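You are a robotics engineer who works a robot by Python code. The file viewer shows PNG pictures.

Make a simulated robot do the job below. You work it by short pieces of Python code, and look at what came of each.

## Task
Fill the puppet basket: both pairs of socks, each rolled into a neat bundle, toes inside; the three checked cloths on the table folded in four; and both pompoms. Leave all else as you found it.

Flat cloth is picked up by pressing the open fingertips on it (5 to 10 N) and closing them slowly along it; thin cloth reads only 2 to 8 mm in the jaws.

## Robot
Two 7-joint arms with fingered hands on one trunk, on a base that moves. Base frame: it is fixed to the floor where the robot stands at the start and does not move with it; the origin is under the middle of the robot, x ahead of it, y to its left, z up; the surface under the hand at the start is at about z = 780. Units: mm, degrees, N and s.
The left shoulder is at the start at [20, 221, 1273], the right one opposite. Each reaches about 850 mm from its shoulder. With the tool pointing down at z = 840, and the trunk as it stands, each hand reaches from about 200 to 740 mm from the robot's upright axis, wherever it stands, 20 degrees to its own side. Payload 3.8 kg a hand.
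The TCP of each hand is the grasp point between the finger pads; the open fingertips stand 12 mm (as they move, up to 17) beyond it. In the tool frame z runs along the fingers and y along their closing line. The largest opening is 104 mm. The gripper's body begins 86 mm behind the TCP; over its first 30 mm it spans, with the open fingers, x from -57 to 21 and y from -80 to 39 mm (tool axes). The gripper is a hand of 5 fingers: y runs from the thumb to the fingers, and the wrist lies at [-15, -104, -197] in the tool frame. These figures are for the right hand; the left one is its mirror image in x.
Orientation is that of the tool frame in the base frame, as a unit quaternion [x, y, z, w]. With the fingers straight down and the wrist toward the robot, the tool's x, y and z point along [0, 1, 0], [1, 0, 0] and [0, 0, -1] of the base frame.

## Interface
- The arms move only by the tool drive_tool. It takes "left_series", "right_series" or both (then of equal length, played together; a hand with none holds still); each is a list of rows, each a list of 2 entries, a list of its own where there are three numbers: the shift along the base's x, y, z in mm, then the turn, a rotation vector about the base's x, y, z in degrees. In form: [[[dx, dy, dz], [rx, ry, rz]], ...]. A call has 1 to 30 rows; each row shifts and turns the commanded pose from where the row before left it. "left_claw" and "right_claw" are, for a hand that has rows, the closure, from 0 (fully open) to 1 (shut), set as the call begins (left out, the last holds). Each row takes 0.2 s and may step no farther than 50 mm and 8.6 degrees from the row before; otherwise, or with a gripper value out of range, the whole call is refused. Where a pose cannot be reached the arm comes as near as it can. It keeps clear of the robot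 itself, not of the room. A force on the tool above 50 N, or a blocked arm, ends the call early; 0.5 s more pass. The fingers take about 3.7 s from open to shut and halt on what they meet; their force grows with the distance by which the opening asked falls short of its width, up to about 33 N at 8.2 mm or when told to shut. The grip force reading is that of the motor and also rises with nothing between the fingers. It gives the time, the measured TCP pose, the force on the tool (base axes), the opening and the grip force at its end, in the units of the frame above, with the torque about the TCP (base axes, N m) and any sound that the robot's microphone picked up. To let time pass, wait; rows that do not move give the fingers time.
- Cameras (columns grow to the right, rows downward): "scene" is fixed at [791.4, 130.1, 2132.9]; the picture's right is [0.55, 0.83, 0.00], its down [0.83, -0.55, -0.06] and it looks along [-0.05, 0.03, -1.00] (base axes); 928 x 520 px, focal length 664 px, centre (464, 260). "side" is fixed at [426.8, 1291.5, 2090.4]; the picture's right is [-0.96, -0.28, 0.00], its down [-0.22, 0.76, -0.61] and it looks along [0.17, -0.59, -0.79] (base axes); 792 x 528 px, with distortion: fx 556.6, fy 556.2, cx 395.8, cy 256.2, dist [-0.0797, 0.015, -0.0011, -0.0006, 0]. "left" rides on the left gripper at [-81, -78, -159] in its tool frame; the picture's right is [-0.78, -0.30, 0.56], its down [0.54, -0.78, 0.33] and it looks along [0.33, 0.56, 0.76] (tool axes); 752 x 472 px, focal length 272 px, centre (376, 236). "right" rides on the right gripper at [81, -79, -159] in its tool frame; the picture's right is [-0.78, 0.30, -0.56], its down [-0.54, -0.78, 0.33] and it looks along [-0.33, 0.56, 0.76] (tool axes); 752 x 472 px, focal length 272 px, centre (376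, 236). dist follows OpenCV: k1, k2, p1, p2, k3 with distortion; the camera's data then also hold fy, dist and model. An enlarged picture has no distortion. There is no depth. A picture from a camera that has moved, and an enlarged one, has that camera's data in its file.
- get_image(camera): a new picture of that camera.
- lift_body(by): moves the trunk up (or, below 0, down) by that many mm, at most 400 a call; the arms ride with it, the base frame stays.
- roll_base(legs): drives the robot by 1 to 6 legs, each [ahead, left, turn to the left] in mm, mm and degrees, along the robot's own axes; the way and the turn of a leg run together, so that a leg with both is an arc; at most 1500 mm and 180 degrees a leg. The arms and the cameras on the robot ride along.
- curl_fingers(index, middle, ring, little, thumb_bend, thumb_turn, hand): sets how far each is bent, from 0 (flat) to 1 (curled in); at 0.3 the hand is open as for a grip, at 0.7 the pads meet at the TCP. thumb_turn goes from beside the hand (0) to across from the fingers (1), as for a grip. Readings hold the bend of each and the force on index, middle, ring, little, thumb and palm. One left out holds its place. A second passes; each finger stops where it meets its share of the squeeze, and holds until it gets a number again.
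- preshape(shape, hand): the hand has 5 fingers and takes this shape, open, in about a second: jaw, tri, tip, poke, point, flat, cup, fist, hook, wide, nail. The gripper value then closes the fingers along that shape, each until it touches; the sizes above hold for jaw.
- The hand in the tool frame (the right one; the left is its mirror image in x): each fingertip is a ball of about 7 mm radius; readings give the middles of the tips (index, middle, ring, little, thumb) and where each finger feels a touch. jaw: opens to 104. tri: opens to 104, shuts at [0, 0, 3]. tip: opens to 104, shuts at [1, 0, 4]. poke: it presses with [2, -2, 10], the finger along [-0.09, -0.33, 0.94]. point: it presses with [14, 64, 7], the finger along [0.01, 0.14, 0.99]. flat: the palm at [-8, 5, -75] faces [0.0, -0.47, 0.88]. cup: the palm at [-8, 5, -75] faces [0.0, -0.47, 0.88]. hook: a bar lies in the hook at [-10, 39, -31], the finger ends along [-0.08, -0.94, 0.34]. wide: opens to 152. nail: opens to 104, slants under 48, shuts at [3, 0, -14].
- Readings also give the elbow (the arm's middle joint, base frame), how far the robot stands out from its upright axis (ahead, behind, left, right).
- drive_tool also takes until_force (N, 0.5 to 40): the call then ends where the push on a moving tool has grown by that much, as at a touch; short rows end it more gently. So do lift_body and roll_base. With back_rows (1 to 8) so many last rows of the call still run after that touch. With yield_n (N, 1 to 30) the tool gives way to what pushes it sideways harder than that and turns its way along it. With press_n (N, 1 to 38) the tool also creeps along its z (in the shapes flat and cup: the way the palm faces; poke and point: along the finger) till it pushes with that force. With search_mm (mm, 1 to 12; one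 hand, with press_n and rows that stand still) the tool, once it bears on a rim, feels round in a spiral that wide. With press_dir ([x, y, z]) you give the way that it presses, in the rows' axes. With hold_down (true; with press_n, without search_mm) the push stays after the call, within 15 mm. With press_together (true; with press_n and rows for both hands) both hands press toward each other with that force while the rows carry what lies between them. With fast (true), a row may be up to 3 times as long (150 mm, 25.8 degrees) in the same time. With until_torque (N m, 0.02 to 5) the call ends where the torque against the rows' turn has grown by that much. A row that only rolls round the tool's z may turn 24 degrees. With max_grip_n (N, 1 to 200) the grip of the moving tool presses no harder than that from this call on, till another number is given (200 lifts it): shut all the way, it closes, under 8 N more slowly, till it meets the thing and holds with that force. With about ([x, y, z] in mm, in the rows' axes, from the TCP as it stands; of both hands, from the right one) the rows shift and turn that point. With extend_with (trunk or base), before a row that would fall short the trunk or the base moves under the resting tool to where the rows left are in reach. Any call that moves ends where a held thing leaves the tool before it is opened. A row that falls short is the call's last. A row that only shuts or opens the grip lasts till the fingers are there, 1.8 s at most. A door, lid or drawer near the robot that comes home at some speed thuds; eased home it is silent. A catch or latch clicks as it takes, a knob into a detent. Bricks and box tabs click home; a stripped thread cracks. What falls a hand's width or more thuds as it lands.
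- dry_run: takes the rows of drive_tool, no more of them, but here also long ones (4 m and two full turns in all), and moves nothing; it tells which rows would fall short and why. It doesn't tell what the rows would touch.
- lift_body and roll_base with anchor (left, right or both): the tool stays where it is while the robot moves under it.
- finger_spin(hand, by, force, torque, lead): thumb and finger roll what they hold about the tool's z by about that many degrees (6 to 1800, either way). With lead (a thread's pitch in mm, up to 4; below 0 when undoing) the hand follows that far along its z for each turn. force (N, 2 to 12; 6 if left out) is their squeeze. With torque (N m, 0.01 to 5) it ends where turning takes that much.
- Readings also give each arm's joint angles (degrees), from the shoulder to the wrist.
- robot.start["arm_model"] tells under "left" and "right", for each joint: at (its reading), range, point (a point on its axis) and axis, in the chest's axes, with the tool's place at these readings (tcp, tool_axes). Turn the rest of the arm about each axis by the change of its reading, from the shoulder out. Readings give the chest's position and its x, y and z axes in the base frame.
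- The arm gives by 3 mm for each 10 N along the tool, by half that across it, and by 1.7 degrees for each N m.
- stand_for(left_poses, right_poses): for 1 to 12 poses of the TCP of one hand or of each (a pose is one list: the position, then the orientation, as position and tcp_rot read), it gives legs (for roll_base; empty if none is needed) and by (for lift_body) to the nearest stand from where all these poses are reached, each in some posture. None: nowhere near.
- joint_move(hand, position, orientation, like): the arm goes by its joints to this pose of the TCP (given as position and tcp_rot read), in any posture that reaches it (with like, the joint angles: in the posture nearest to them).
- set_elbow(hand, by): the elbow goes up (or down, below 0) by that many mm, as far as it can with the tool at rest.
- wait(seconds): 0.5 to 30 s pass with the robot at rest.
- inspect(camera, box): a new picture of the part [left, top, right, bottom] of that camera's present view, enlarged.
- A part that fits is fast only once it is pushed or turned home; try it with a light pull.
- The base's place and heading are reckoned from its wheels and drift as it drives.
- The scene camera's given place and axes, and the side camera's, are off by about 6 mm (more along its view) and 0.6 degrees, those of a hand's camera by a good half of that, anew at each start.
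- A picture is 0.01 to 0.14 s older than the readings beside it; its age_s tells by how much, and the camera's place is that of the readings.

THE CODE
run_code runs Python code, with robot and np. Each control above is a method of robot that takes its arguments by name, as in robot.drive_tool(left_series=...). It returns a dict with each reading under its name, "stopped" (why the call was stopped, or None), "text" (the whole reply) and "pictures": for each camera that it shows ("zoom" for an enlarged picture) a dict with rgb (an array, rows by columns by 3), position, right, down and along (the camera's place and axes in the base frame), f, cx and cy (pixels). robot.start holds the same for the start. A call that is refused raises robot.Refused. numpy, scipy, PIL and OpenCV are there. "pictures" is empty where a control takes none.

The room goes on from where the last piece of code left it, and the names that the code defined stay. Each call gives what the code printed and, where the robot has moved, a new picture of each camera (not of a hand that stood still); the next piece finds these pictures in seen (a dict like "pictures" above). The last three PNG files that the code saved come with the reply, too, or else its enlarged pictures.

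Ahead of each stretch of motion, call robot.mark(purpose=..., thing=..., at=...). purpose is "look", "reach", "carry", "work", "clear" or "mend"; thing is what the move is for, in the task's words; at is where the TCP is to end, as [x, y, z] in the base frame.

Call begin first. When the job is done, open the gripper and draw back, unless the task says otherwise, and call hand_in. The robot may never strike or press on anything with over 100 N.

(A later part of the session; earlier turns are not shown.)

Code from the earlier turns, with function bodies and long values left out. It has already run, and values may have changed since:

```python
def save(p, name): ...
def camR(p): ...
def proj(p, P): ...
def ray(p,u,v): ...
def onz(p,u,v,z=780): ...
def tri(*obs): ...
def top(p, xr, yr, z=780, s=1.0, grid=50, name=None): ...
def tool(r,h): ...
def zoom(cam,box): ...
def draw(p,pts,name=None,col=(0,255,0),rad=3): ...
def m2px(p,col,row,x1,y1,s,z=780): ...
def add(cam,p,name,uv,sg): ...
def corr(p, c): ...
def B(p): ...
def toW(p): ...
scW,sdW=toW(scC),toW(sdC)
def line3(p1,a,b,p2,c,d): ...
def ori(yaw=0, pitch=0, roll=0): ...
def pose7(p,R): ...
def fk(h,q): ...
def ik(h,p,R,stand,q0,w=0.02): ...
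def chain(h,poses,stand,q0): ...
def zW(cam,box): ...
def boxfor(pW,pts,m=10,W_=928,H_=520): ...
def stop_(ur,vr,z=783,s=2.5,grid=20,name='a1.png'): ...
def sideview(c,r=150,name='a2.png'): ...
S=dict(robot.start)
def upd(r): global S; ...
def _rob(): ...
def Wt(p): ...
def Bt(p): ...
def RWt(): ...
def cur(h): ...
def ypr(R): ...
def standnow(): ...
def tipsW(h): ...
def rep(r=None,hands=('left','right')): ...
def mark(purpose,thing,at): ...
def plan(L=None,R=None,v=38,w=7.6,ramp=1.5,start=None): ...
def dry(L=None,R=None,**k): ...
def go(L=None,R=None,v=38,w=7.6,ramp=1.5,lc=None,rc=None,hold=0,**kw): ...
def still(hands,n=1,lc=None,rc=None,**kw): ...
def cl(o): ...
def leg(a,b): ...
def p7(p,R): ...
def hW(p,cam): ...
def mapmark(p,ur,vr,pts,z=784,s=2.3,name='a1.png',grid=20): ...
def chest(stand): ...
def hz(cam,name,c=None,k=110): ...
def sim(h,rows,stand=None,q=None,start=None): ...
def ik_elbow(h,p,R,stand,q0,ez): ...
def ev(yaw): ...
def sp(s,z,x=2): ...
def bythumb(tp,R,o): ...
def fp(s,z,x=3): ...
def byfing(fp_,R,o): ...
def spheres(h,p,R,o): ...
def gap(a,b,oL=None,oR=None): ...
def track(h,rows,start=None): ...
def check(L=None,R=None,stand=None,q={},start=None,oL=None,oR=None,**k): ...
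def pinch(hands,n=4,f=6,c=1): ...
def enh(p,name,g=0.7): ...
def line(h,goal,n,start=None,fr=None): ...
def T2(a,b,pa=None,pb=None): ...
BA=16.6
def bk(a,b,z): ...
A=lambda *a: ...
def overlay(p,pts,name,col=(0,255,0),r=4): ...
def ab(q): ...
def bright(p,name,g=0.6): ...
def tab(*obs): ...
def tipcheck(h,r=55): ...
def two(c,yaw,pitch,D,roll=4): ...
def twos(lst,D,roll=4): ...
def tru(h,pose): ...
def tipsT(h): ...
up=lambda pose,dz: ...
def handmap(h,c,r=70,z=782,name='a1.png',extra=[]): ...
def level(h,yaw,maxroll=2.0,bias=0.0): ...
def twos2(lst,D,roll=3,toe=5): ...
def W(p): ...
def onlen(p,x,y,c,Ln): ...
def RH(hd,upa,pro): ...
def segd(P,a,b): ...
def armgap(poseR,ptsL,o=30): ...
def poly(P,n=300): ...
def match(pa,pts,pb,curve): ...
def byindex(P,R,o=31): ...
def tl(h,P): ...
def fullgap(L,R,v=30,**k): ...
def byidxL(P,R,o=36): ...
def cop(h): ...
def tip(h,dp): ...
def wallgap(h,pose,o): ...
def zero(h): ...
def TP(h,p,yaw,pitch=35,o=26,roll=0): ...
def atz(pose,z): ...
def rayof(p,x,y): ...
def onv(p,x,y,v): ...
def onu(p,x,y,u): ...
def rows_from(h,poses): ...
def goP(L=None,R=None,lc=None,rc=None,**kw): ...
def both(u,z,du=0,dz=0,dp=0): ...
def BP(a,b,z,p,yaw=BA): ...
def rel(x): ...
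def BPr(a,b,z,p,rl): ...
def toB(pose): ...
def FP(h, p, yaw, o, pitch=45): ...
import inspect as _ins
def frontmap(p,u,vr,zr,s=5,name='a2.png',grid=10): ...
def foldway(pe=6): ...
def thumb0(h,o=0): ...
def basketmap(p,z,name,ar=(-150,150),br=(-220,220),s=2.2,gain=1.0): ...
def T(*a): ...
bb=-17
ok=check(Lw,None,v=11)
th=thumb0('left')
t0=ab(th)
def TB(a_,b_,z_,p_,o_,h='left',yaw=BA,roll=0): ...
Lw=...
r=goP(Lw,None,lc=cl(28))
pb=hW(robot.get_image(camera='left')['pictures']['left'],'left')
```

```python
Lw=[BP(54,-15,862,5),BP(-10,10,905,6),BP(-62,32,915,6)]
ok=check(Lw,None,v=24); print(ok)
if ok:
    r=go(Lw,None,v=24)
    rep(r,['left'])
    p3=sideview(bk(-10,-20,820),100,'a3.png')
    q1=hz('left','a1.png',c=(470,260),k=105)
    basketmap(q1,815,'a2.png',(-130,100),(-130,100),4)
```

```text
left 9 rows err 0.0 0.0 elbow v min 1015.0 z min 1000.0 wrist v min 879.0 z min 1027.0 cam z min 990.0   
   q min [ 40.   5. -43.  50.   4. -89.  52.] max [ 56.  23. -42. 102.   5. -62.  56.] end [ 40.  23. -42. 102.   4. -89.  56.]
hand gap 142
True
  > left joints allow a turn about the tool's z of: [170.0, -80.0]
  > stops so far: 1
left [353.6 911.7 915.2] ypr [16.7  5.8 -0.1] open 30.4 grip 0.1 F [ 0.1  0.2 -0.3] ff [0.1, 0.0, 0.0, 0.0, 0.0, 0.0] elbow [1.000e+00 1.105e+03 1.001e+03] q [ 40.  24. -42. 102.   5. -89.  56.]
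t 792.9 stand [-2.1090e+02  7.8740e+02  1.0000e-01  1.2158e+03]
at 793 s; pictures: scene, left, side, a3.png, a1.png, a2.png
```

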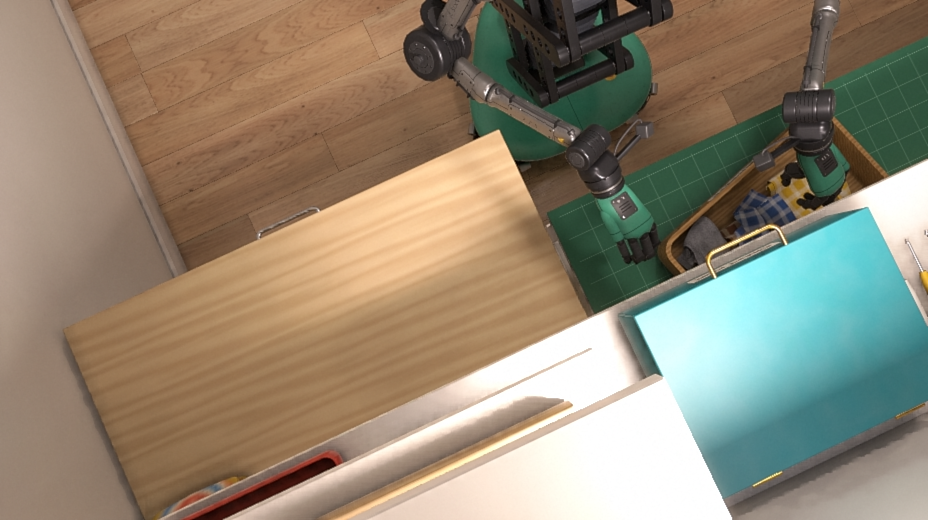

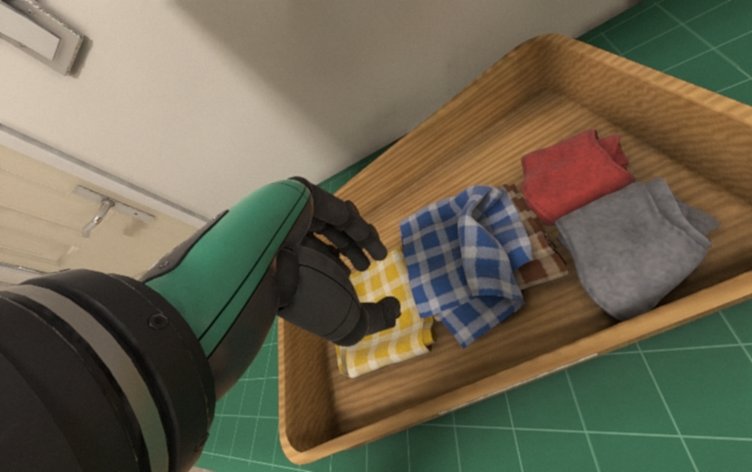

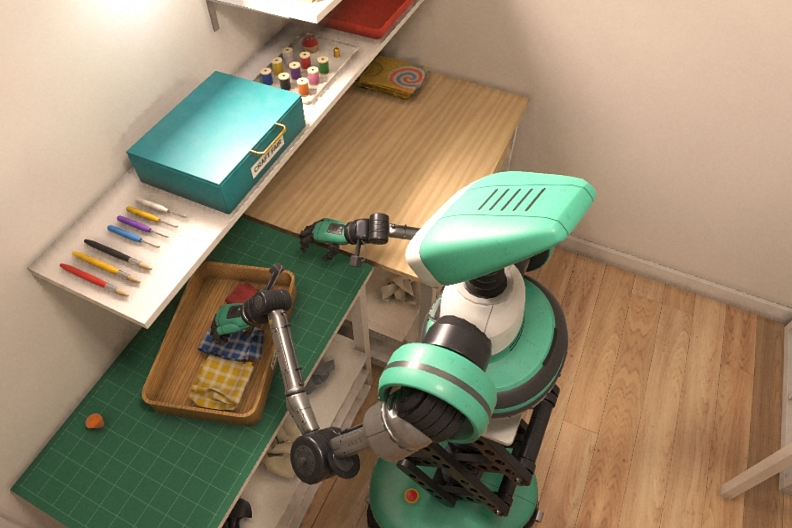

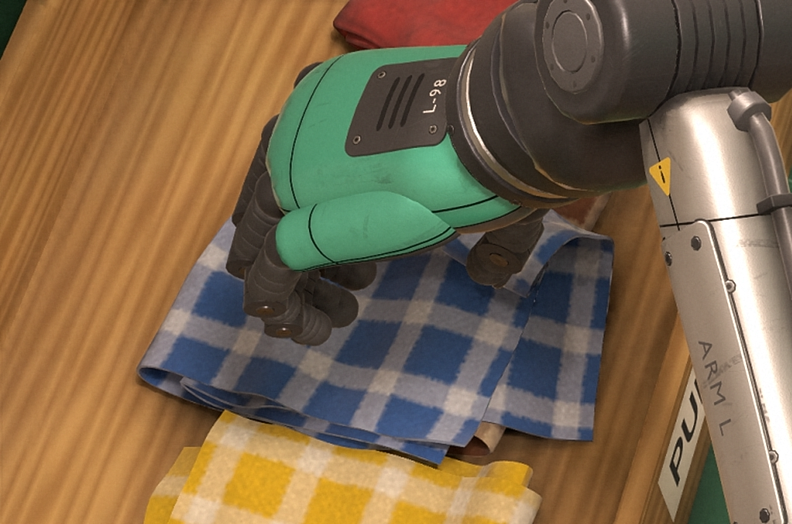

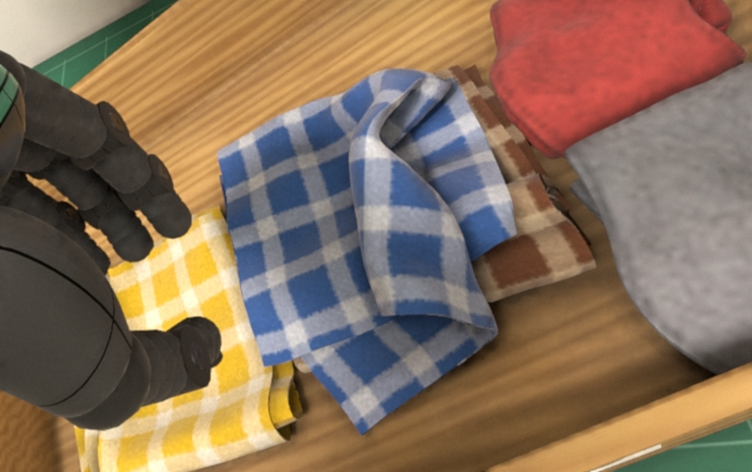

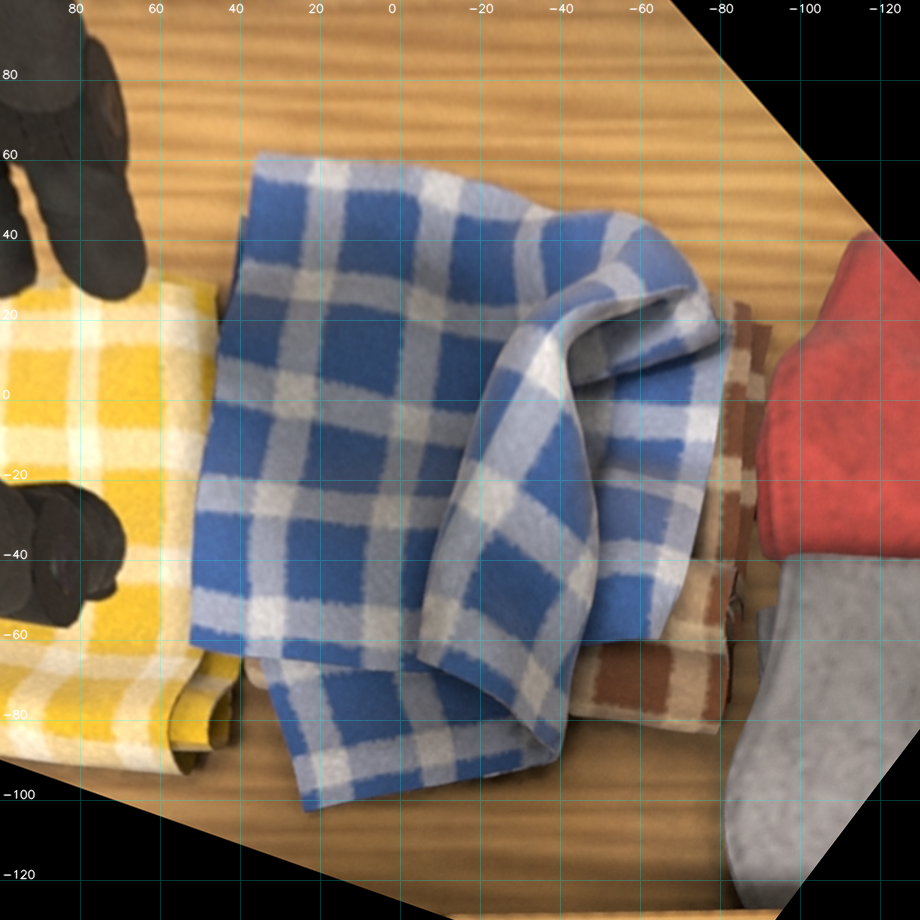

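```python
q2=hz('right','a1.png',c=(130,115),k=75)
ps=zW('scene',boxfor(scW,[bk(a_,b_,810) for a_ in(-125,20) for b_ in(-110,90)],2)); save(ps,'a2.png')
q1=hz('left','a3.png',c=(475,262),k=88)
```

```text
at 793 s; pictures: a1.png, a2.png, a3.png
```

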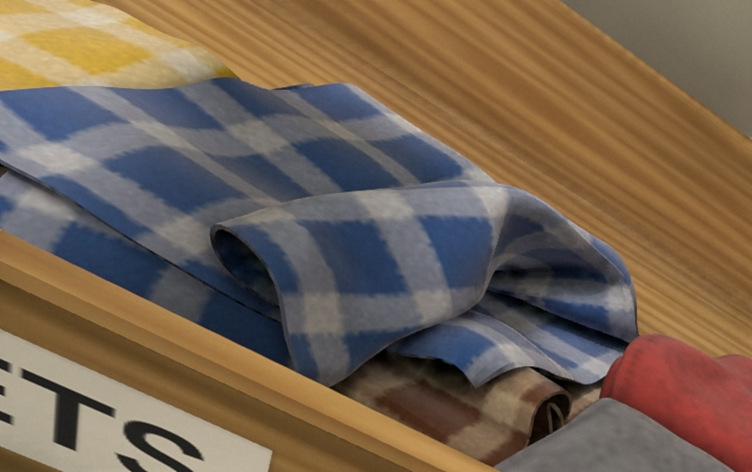

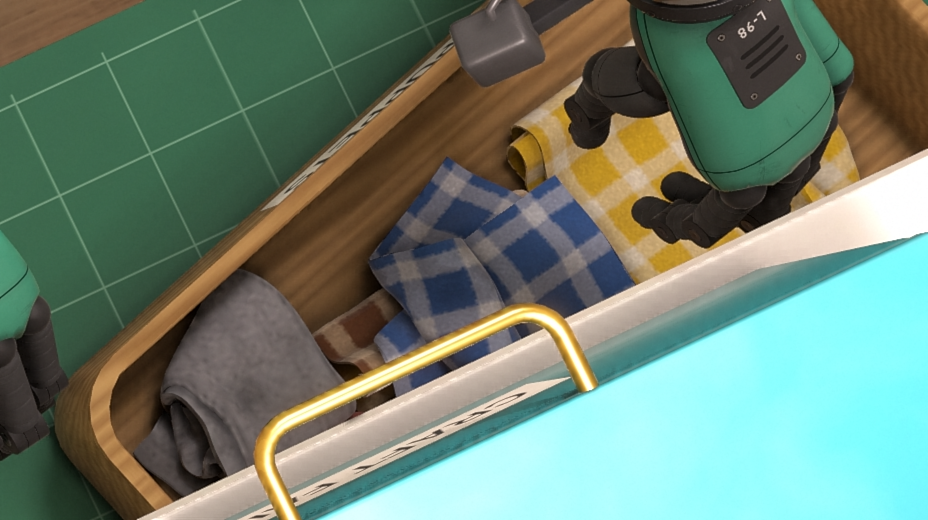

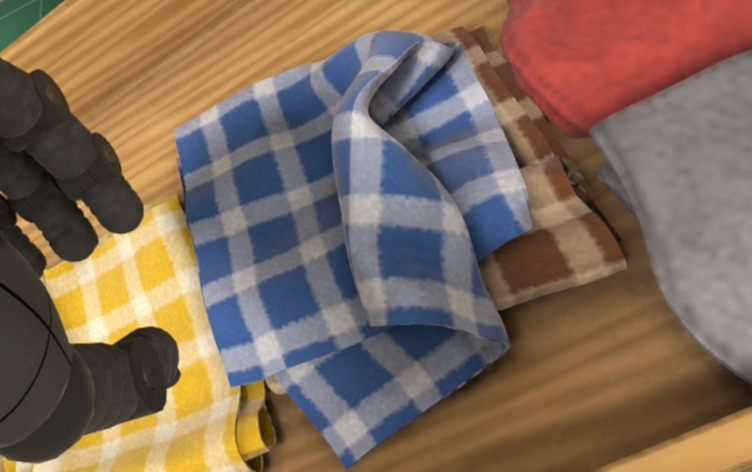

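```python
print('flap ridge near end',T((q1,372,323),(q2,215,228)),T((q1,372,323),(ps,462,240)))
print('flap right near corner',T((q1,508,347),(q2,332,386)),T((q1,508,347),(ps,370,262)))
print('flap cross 1',T((q1,366,208),(q2,385,203)))
print('flap cross 2',T((q1,352,123),(q2,490,195)))
print('O cross near 2',T((q1,345,322),(q2,185,238)))
print('O cross near 1',T((q1,268,350),(q2,50,157)))
print('O cross (2,2)',T((q1,315,248),(q2,255,137)))
print('I corner',T((q1,347,467),(ps,446,157)),'O corner',T((q1,231,386),(ps,556,177)))
print('low fold corner',T((q1,532,228),(q2,476,387)))
print('spine right',T((q1,457,42),(q2,636,335)))
print('brown near right',T((q1,626,265),(ps,335,372)))
```

```text
flap ridge near end (array([-66.,  -8., 823.]), array([1.6, 1.6])) (array([-60.,  -3., 806.]), array([0.8, 0.8]))
flap right near corner (array([-85., -43., 808.]), array([5.2, 5.2])) (array([-80., -37., 788.]), array([2.5, 2.5]))
flap cross 1 (array([-35., -26., 836.]), array([1.3, 1.3]))
flap cross 2 (array([ -4., -37., 839.]), array([1.4, 1.4]))
O cross near 2 (array([-55.,   4., 807.]), array([1.2, 1.2]))
O cross near 1 (array([-51.,  35., 806.]), array([1.5, 1.5]))
O cross (2,2) (array([-42.,  -3., 839.]), array([1.5, 1.5]))
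I corner (array([-85.,  43., 748.]), array([1.9, 1.9])) O corner (array([-44.,  69., 770.]), array([0.7, 0.7]))
low fold corner (array([-56., -67., 809.]), array([1.9, 1.9]))
spine right (array([ 26., -84., 804.]), array([0.1, 0.1]))
brown near right (array([-57., -83., 771.]), array([11.6, 11.6]))
at 793 s; pictures: none, as the robot has not moved
```

```python
Lw=[TB(-52,20,850,4,30),TB(-50,14,822,3,30),TB(-50,-5,819,3,30),TB(-52,-35,821,3,30),TB(-54,-60,823,3,30)]
ok=check(Lw,None,v=[22,14,9,9,9]); print(ok)
if ok:
    mark('work','blue checked cloth',Lw[-1][0])
    r=go(Lw,None,v=[22,14,9,9,9])
    rep(r,['left']); print([ab(t) for t in tipsT('left')])
    p3=sideview(bk(-20,-20,815),95,'a3.png')
    q2=hz('right','a1.png',c=(140,120),k=80)
    q1=hz('left','a2.png',c=(400,300),k=110)
```

```text
left 16 rows err 0.0 0.0 elbow v min 1016.0 z min 996.0 wrist v min 813.0 z min 1015.0 cam z min 978.0   
   q min [ 40.   6. -48.  69.  -1. -88.  56.] max [ 47.  23. -42. 100.   5. -75.  61.] end [ 47.   6. -48.  69.  -1. -75.  61.]
hand gap 72
True
  > left joints allow a turn about the tool's z of: [100.0, -50.0]
  > stops so far: 1
left [409.1 830.8 827.2] ypr [16.6  3.2  0.2] open 21.7 grip 1.2 F [-0.   0.2 -0.1] ff [0.1, 0.0, 0.0, 0.2, 0.0, 0.0] elbow [  34. 1014. 1009.] q [ 46.   6. -48.  69.  -1. -75.  60.]
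t 796.6 stand [-2.1100e+02  7.8740e+02  1.0000e-01  1.2158e+03]
[array([-15., -66., 824.]), array([-14., -50., 824.]), array([-18., -33., 828.]), array([-18., -18., 841.]), array([-48., -61., 824.])]
at 797 s; pictures: scene, left, side, a3.png, a1.png, a2.png
```

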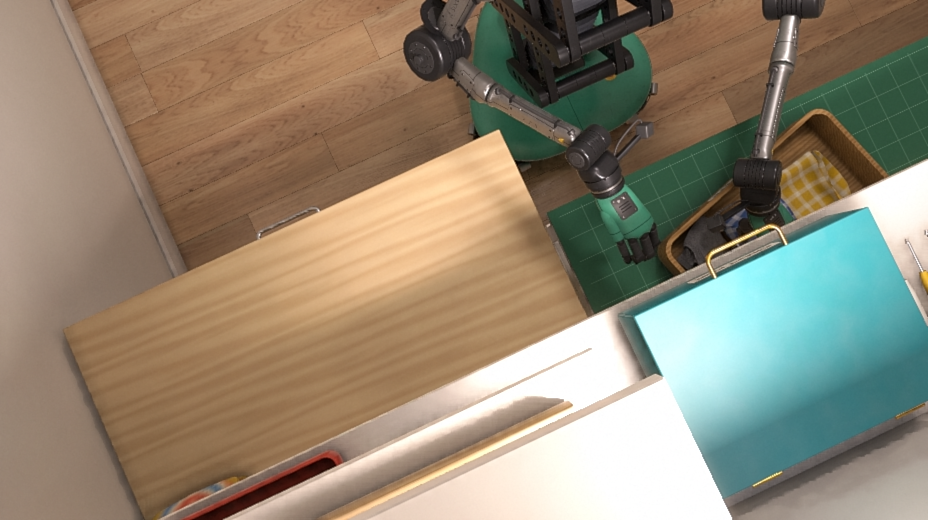

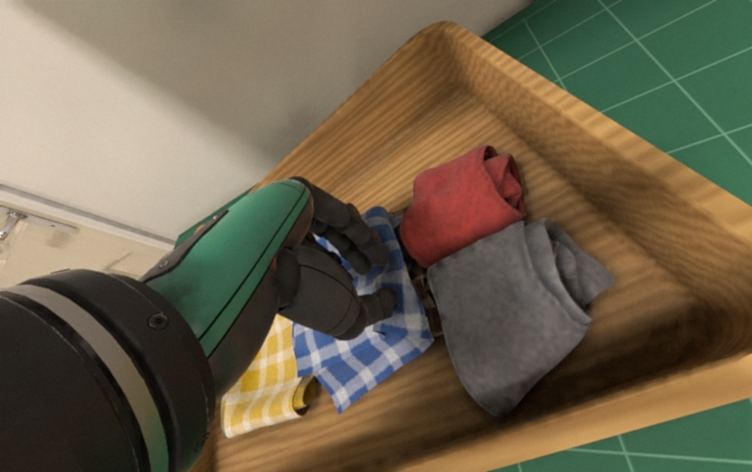

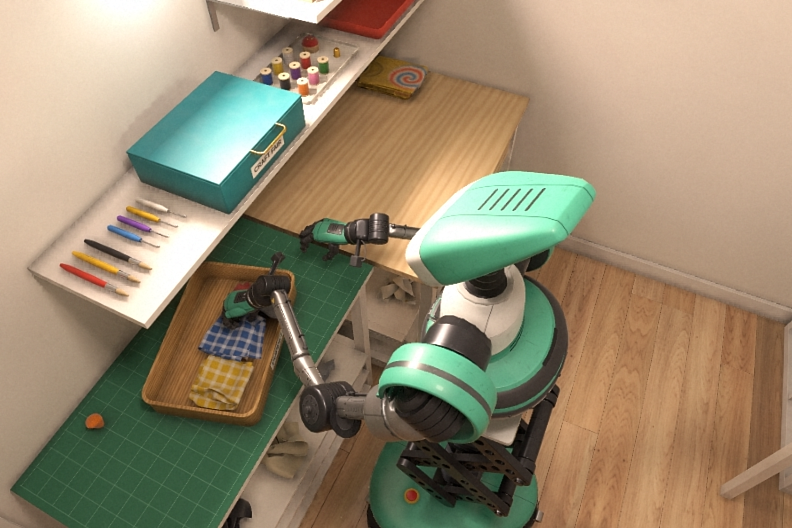

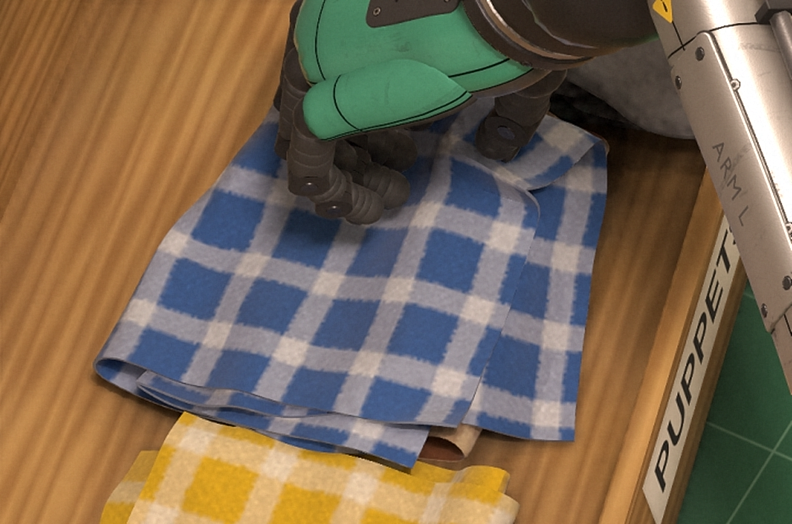

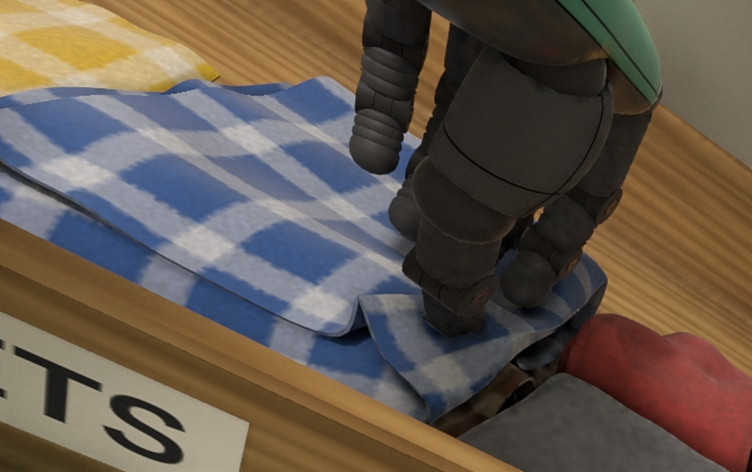

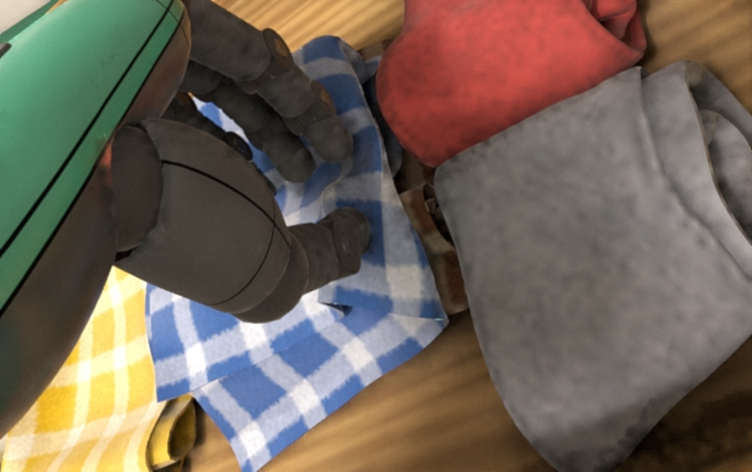

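```python
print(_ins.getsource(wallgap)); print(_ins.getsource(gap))
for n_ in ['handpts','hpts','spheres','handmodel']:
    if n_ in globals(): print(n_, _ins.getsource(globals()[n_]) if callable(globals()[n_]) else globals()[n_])
pb=hW(zoom('left',[230,230,520,430]),'left'); basketmap(pb,798,'a2.png',(-130,40),(-120,90),4.5)
basketmap(p3,798,'a1.png',(-130,80),(-120,90),4.5)
print('I corner',T((q1,250,471),(p3,574,441)),'O corner',T((q1,158,401),(p3,470,428)))
```

```text
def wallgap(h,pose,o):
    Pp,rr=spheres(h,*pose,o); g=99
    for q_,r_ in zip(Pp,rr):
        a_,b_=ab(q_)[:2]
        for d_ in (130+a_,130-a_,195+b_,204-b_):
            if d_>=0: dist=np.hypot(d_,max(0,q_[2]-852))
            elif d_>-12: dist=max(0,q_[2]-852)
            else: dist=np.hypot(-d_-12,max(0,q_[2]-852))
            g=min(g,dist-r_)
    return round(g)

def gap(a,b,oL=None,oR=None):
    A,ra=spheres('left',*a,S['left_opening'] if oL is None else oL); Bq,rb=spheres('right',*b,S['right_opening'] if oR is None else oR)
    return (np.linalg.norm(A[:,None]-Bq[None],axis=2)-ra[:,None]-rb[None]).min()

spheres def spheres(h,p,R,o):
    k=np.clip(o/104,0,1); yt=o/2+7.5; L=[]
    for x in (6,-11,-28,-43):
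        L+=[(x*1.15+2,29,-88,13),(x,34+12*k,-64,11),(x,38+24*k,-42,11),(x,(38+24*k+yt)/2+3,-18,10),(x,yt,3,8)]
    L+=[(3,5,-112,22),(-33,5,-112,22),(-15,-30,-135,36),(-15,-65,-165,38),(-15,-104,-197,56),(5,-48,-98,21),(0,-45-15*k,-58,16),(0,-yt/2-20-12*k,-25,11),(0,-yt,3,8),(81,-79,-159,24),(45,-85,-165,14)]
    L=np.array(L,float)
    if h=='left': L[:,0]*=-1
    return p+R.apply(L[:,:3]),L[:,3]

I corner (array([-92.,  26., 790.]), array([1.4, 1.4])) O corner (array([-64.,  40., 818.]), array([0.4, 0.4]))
at 797 s; pictures: a2.png, a1.png
```

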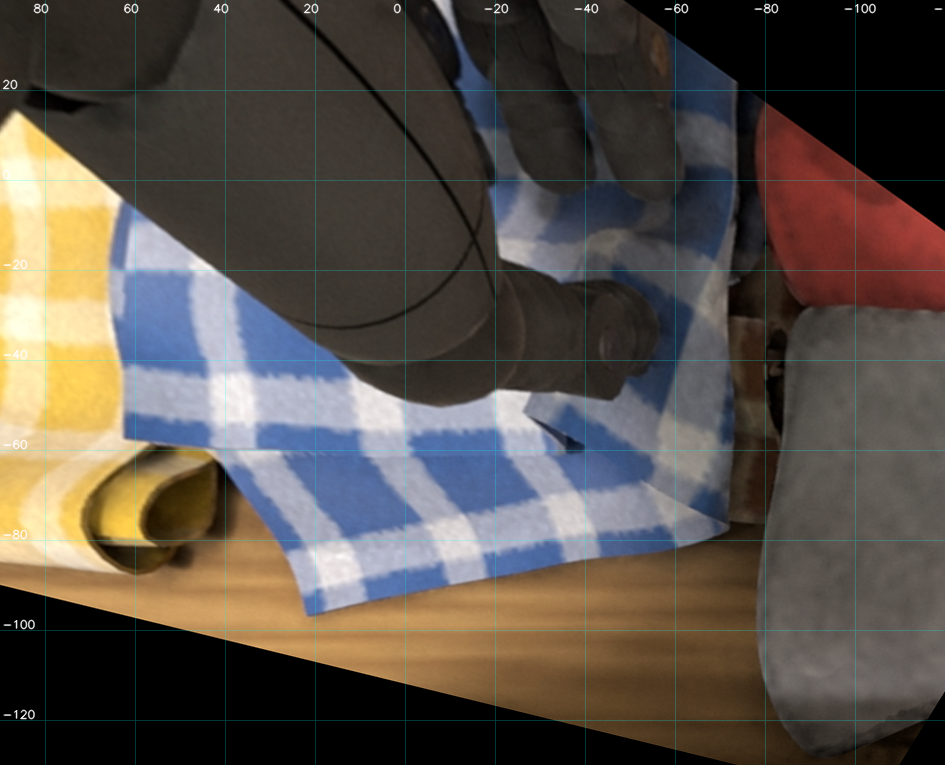

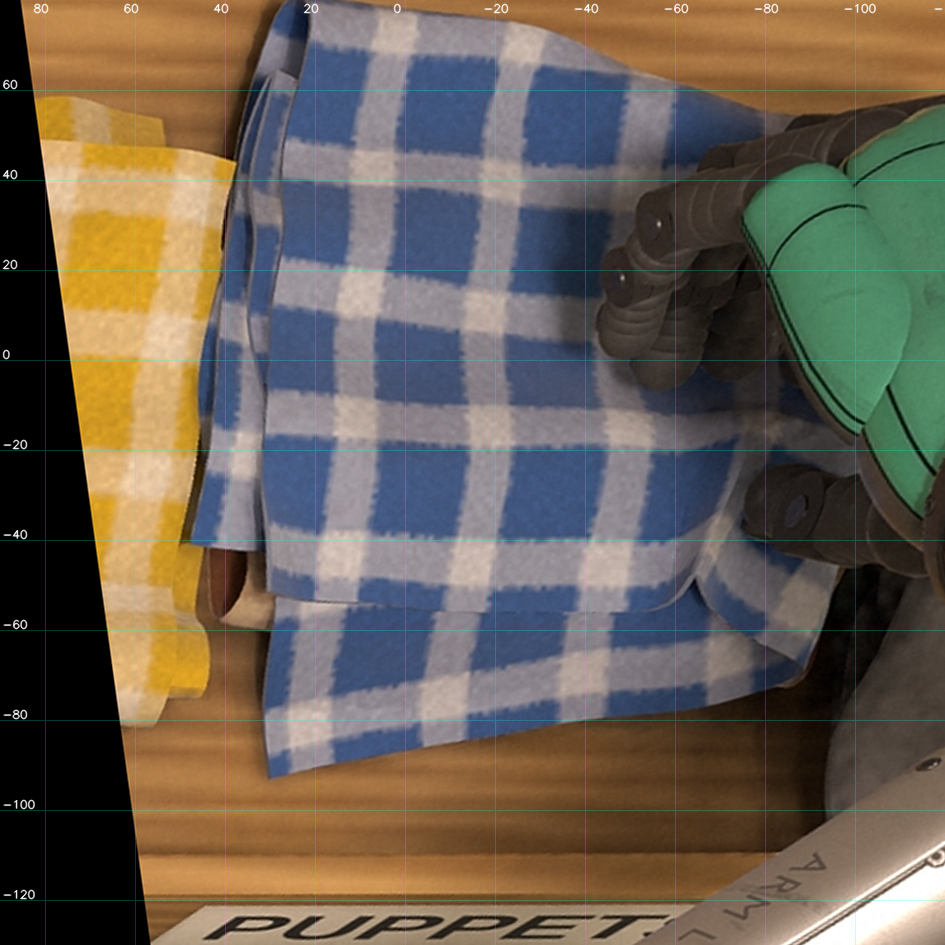

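```python
Lw=[TB(-50,-58,848,5,26),TB(-72,-12,850,13,60),TB(-84,14,832,17,96),TB(-85,15,803,17,100)]
print([wallgap('left',w_,o_) for w_,o_ in zip(Lw,(26,60,96,100))], wallgap('left',TB(-85,15,795,17,100),100))
ok=check(Lw,None,v=[14,12,9,10],oL=100); print(ok)
if ok:
    mark('reach','blue checked cloth',Lw[-1][0])
    r=go(Lw[:1],None,v=14,ramp=0.5)
    r=go(Lw[1:3],None,v=[8,6],lc=cl(100))
    print(S['left_opening'])
    rep(r,['left']); print([ab(t) for t in tipsT('left')])
    p3=sideview(bk(-20,-20,815),95,'a3.png')
    pb=hW(zoom('left',[320,170,620,420]),'left'); save(pb,'a1.png'); basketmap(pb,792,'a2.png',(-130,80),(-120,90),4.5)
```

```text
[56, 39, 24, 10] 9
left 14 rows err 0.0 0.0 elbow v min 1016.0 z min 982.0 wrist v min 812.0 z min 981.0 cam z min 952.0   
   q min [ 36.   6. -50.  69. -13. -78.  60.] max [ 47.  21. -48.  91.  -1. -69.  69.] end [ 36.  21. -50.  87. -13. -69.  69.]
hand gap 72
True
95.4
  > left joints allow a turn about the tool's z of: [160.0, -110.0]
  > stops so far: 1
left [387.2 902.7 851.1] ypr [16.3 16.6  0.2] open 95.4 grip 0.1 F [-0.3 -0.3 -0.5] ff [0.0, 0.1, 0.0, 0.0, 0.0, 0.0] elbow [ -10. 1094.  988.] q [ 37.  22. -49.  92. -10. -73.  66.]
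t 800.8 stand [-2.1100e+02  7.8740e+02  1.0000e-01  1.2154e+03]
[array([ 23.,   8., 865.]), array([ 23.,  26., 864.]), array([ 24.,  43., 868.]), array([ 15.,  57., 884.]), array([-87.,  15., 833.])]
at 801 s; pictures: scene, left, side, a3.png, a1.png, a2.png
```

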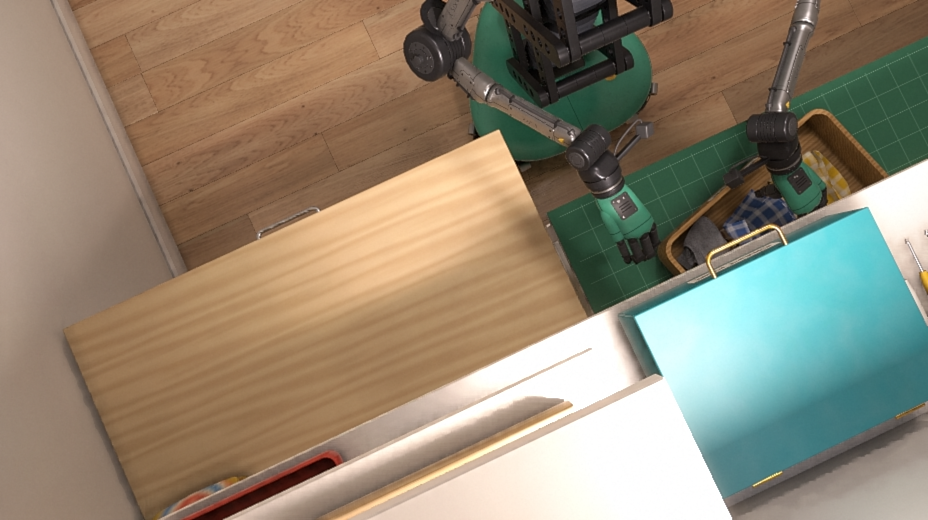

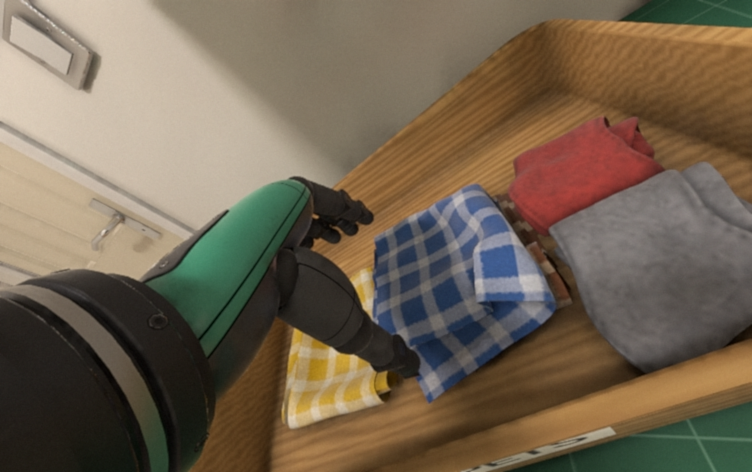

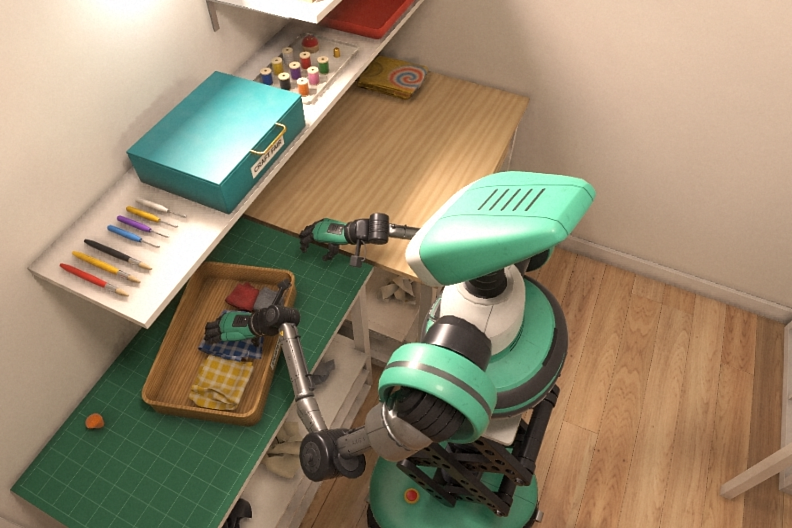

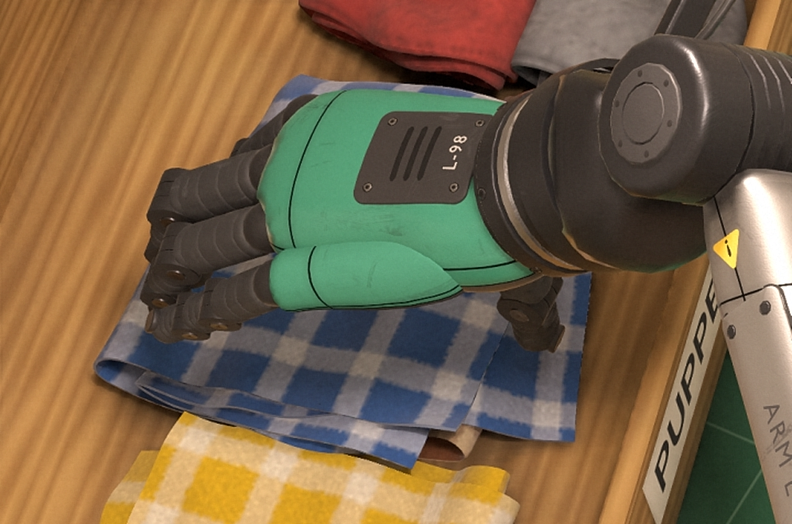

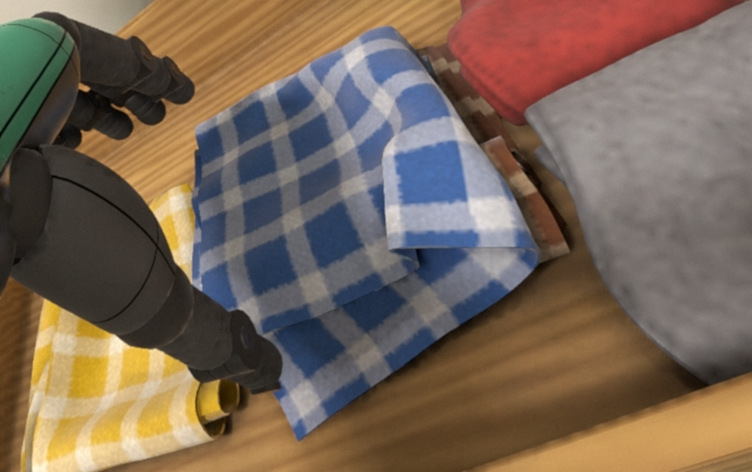

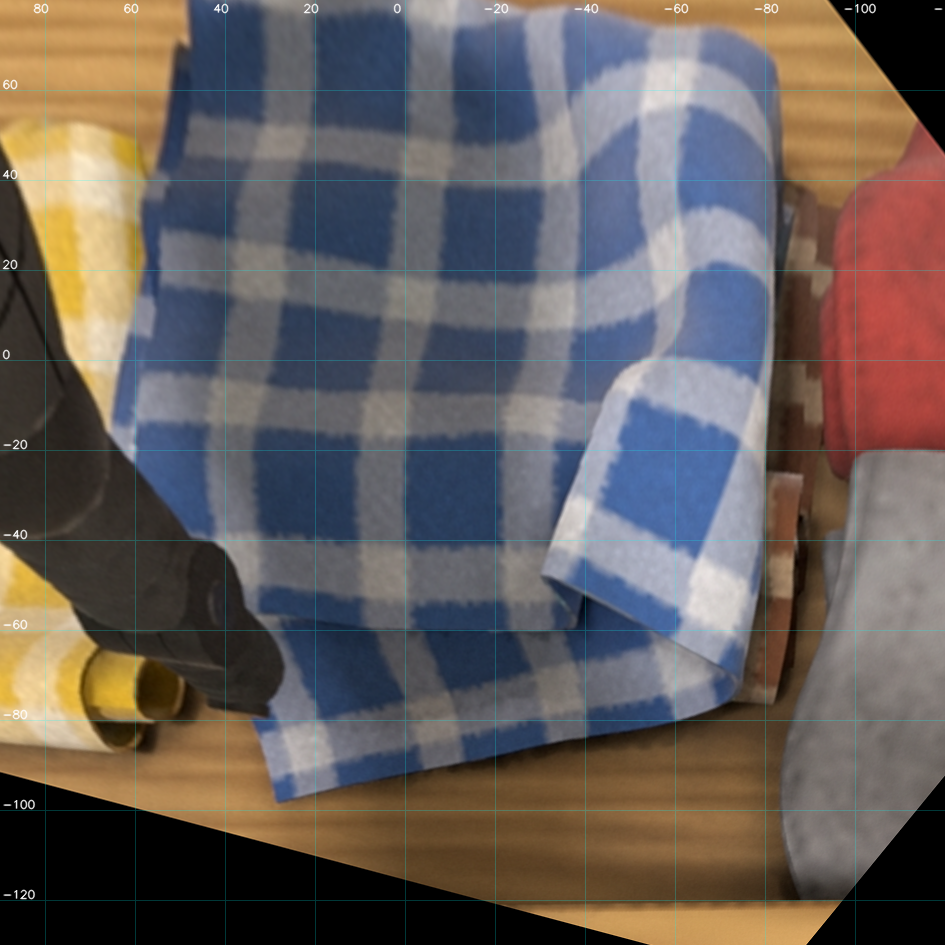

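```python
r=go([TB(-85,17,801,17,97)],None,v=12)
zero('left')
r=still(['left'],3,press_n=2.5,press_dir=[0,0,-1],hold_down=True)
print([ab(t) for t in tipsT('left')][4],RWt().apply(S['left_ft_force']).round(1))
q0=hz('left','a1.png',c=(450,340),k=80)
p,Rr=cur('left'); ea,eb=ev(BA)
mark('work','blue checked cloth',p+ea*19+eb*16)
r=go([(p+ea*6+eb*10,Rr),(p+ea*19+eb*16,Rr)],None,v=4,press_n=2.5,press_dir=[0,0,-1],hold_down=True)
rep(r,['left']); print([ab(t) for t in tipsT('left')])
p3=sideview(bk(-20,-20,815),95,'a3.png')
pb=hW(zoom('left',[320,170,620,420]),'left'); save(pb,'a2.png')
```

```text
[-87.  17. 797.] [-0.5 -0.5 -0.8]
  > left joints allow a turn about the tool's z of: [140.0, -90.0]
  > stops so far: 1
left [399.2 925.4 810.6] ypr [16.5 16.8 -0.2] open 96.1 grip 0.1 F [-1.2 -0.9  1.9] ff [0.0, 0.1, 0.1, 0.0, 0.0, 0.0] elbow [ -15. 1098.  986.] q [ 36.  23. -49.  85. -11. -65.  69.]
t 805.3 stand [-2.1100e+02  7.8740e+02  1.0000e-01  1.2155e+03]
[array([ 41.,  27., 824.]), array([ 41.,  44., 823.]), array([ 42.,  61., 827.]), array([ 33.,  76., 843.]), array([-69.,  32., 792.])]
at 806 s; pictures: scene, left, side, a1.png, a3.png, a2.png
```

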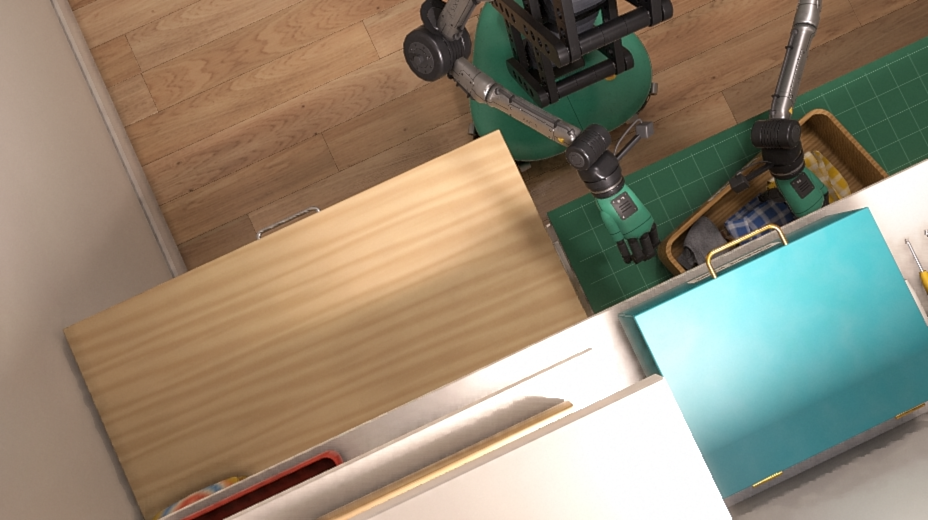

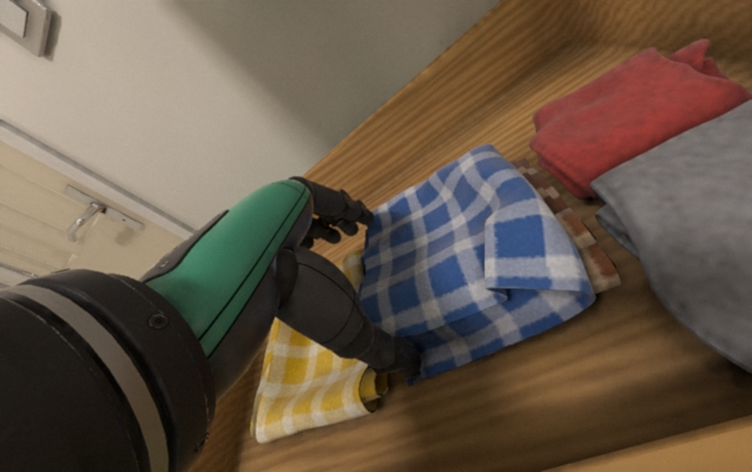

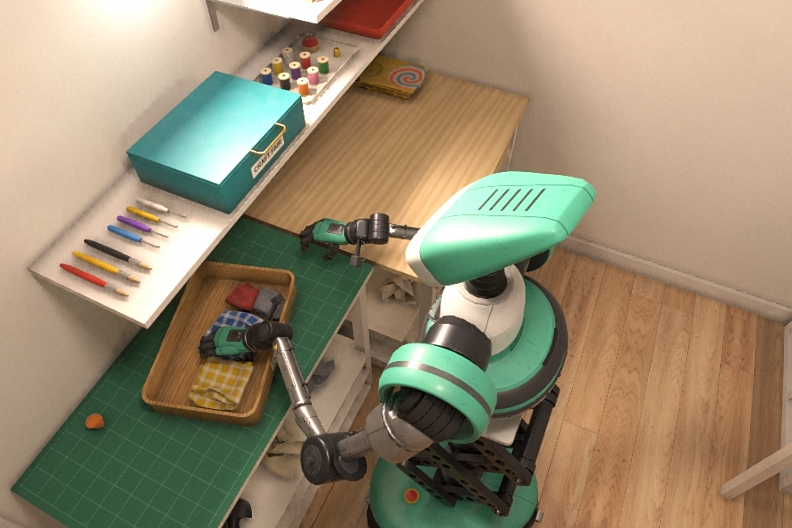

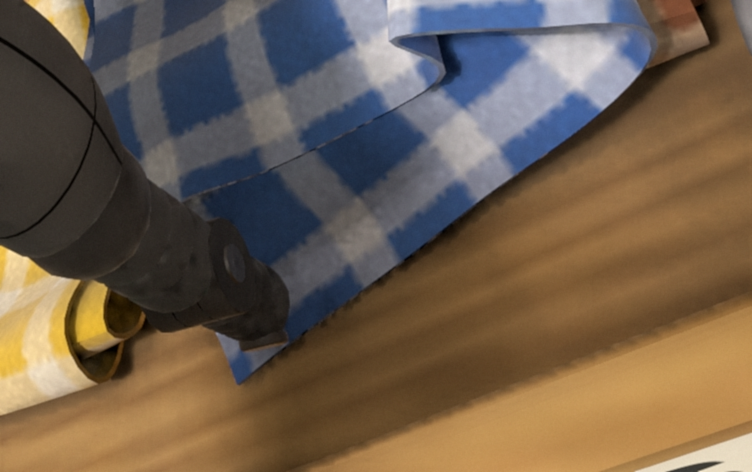

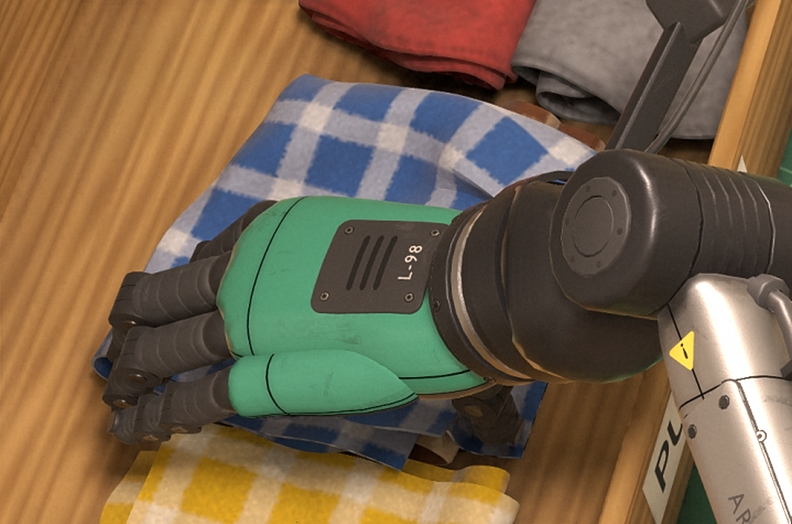

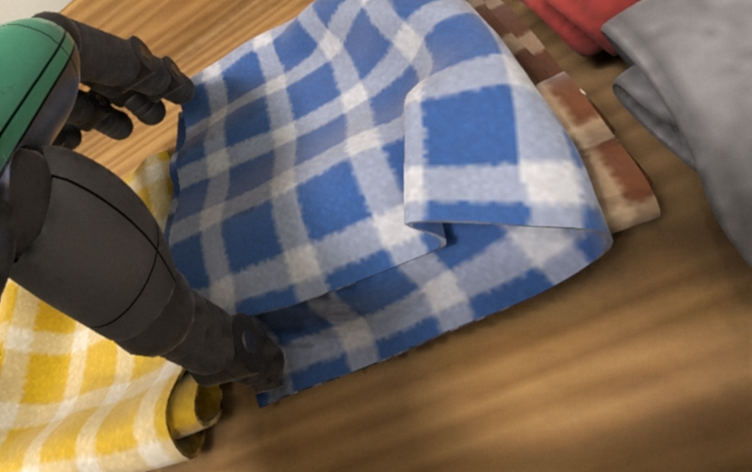

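```python
p,Rr=cur('left')
Lw=[(p+[0,0,6]-ea*3,Rr),(p+[0,0,40]-ea*6,Rr),BP(-40,62,905,15)]
ok=check(Lw,None,v=[10,18,22]); print(ok)
mark('clear','blue checked cloth',Lw[-1][0])
r=go(Lw,None,v=[10,18,22])
rep(r,['left'])
p3=sideview(bk(-20,-20,815),95,'a3.png')
q1=hz('left','a1.png',c=(485,285),k=90)
q2=hz('right','a2.png',c=(135,118),k=78)
```

```text
left 8 rows err 0.0 0.0 elbow v min 1101.0 z min 986.0 wrist v min 894.0 z min 971.0 cam z min 942.0   
   q min [ 36.  23. -49.  85. -11. -80.  61.] max [ 38.  30. -44. 104.  -1. -66.  69.] end [ 37.  30. -44. 104.  -1. -80.  61.]
hand gap 150
True
  > left joints allow a turn about the tool's z of: [220.0, -120.0]
  > stops so far: 1
left [366.3 946.6 902.6] ypr [16.8 15.7  0. ] open 99.6 grip 0.1 F [-0.5 -0.4 -0.6] ff [0.0, 0.0, 0.0, 0.0, 0.1, 0.0] elbow [ -22. 1137. 1001.] q [ 36.  30. -44. 104.  -2. -79.  62.]
t 807.5 stand [-2.110e+02  7.874e+02  1.000e-01  1.216e+03]
at 808 s; pictures: scene, left, side, a3.png, a1.png, a2.png
```

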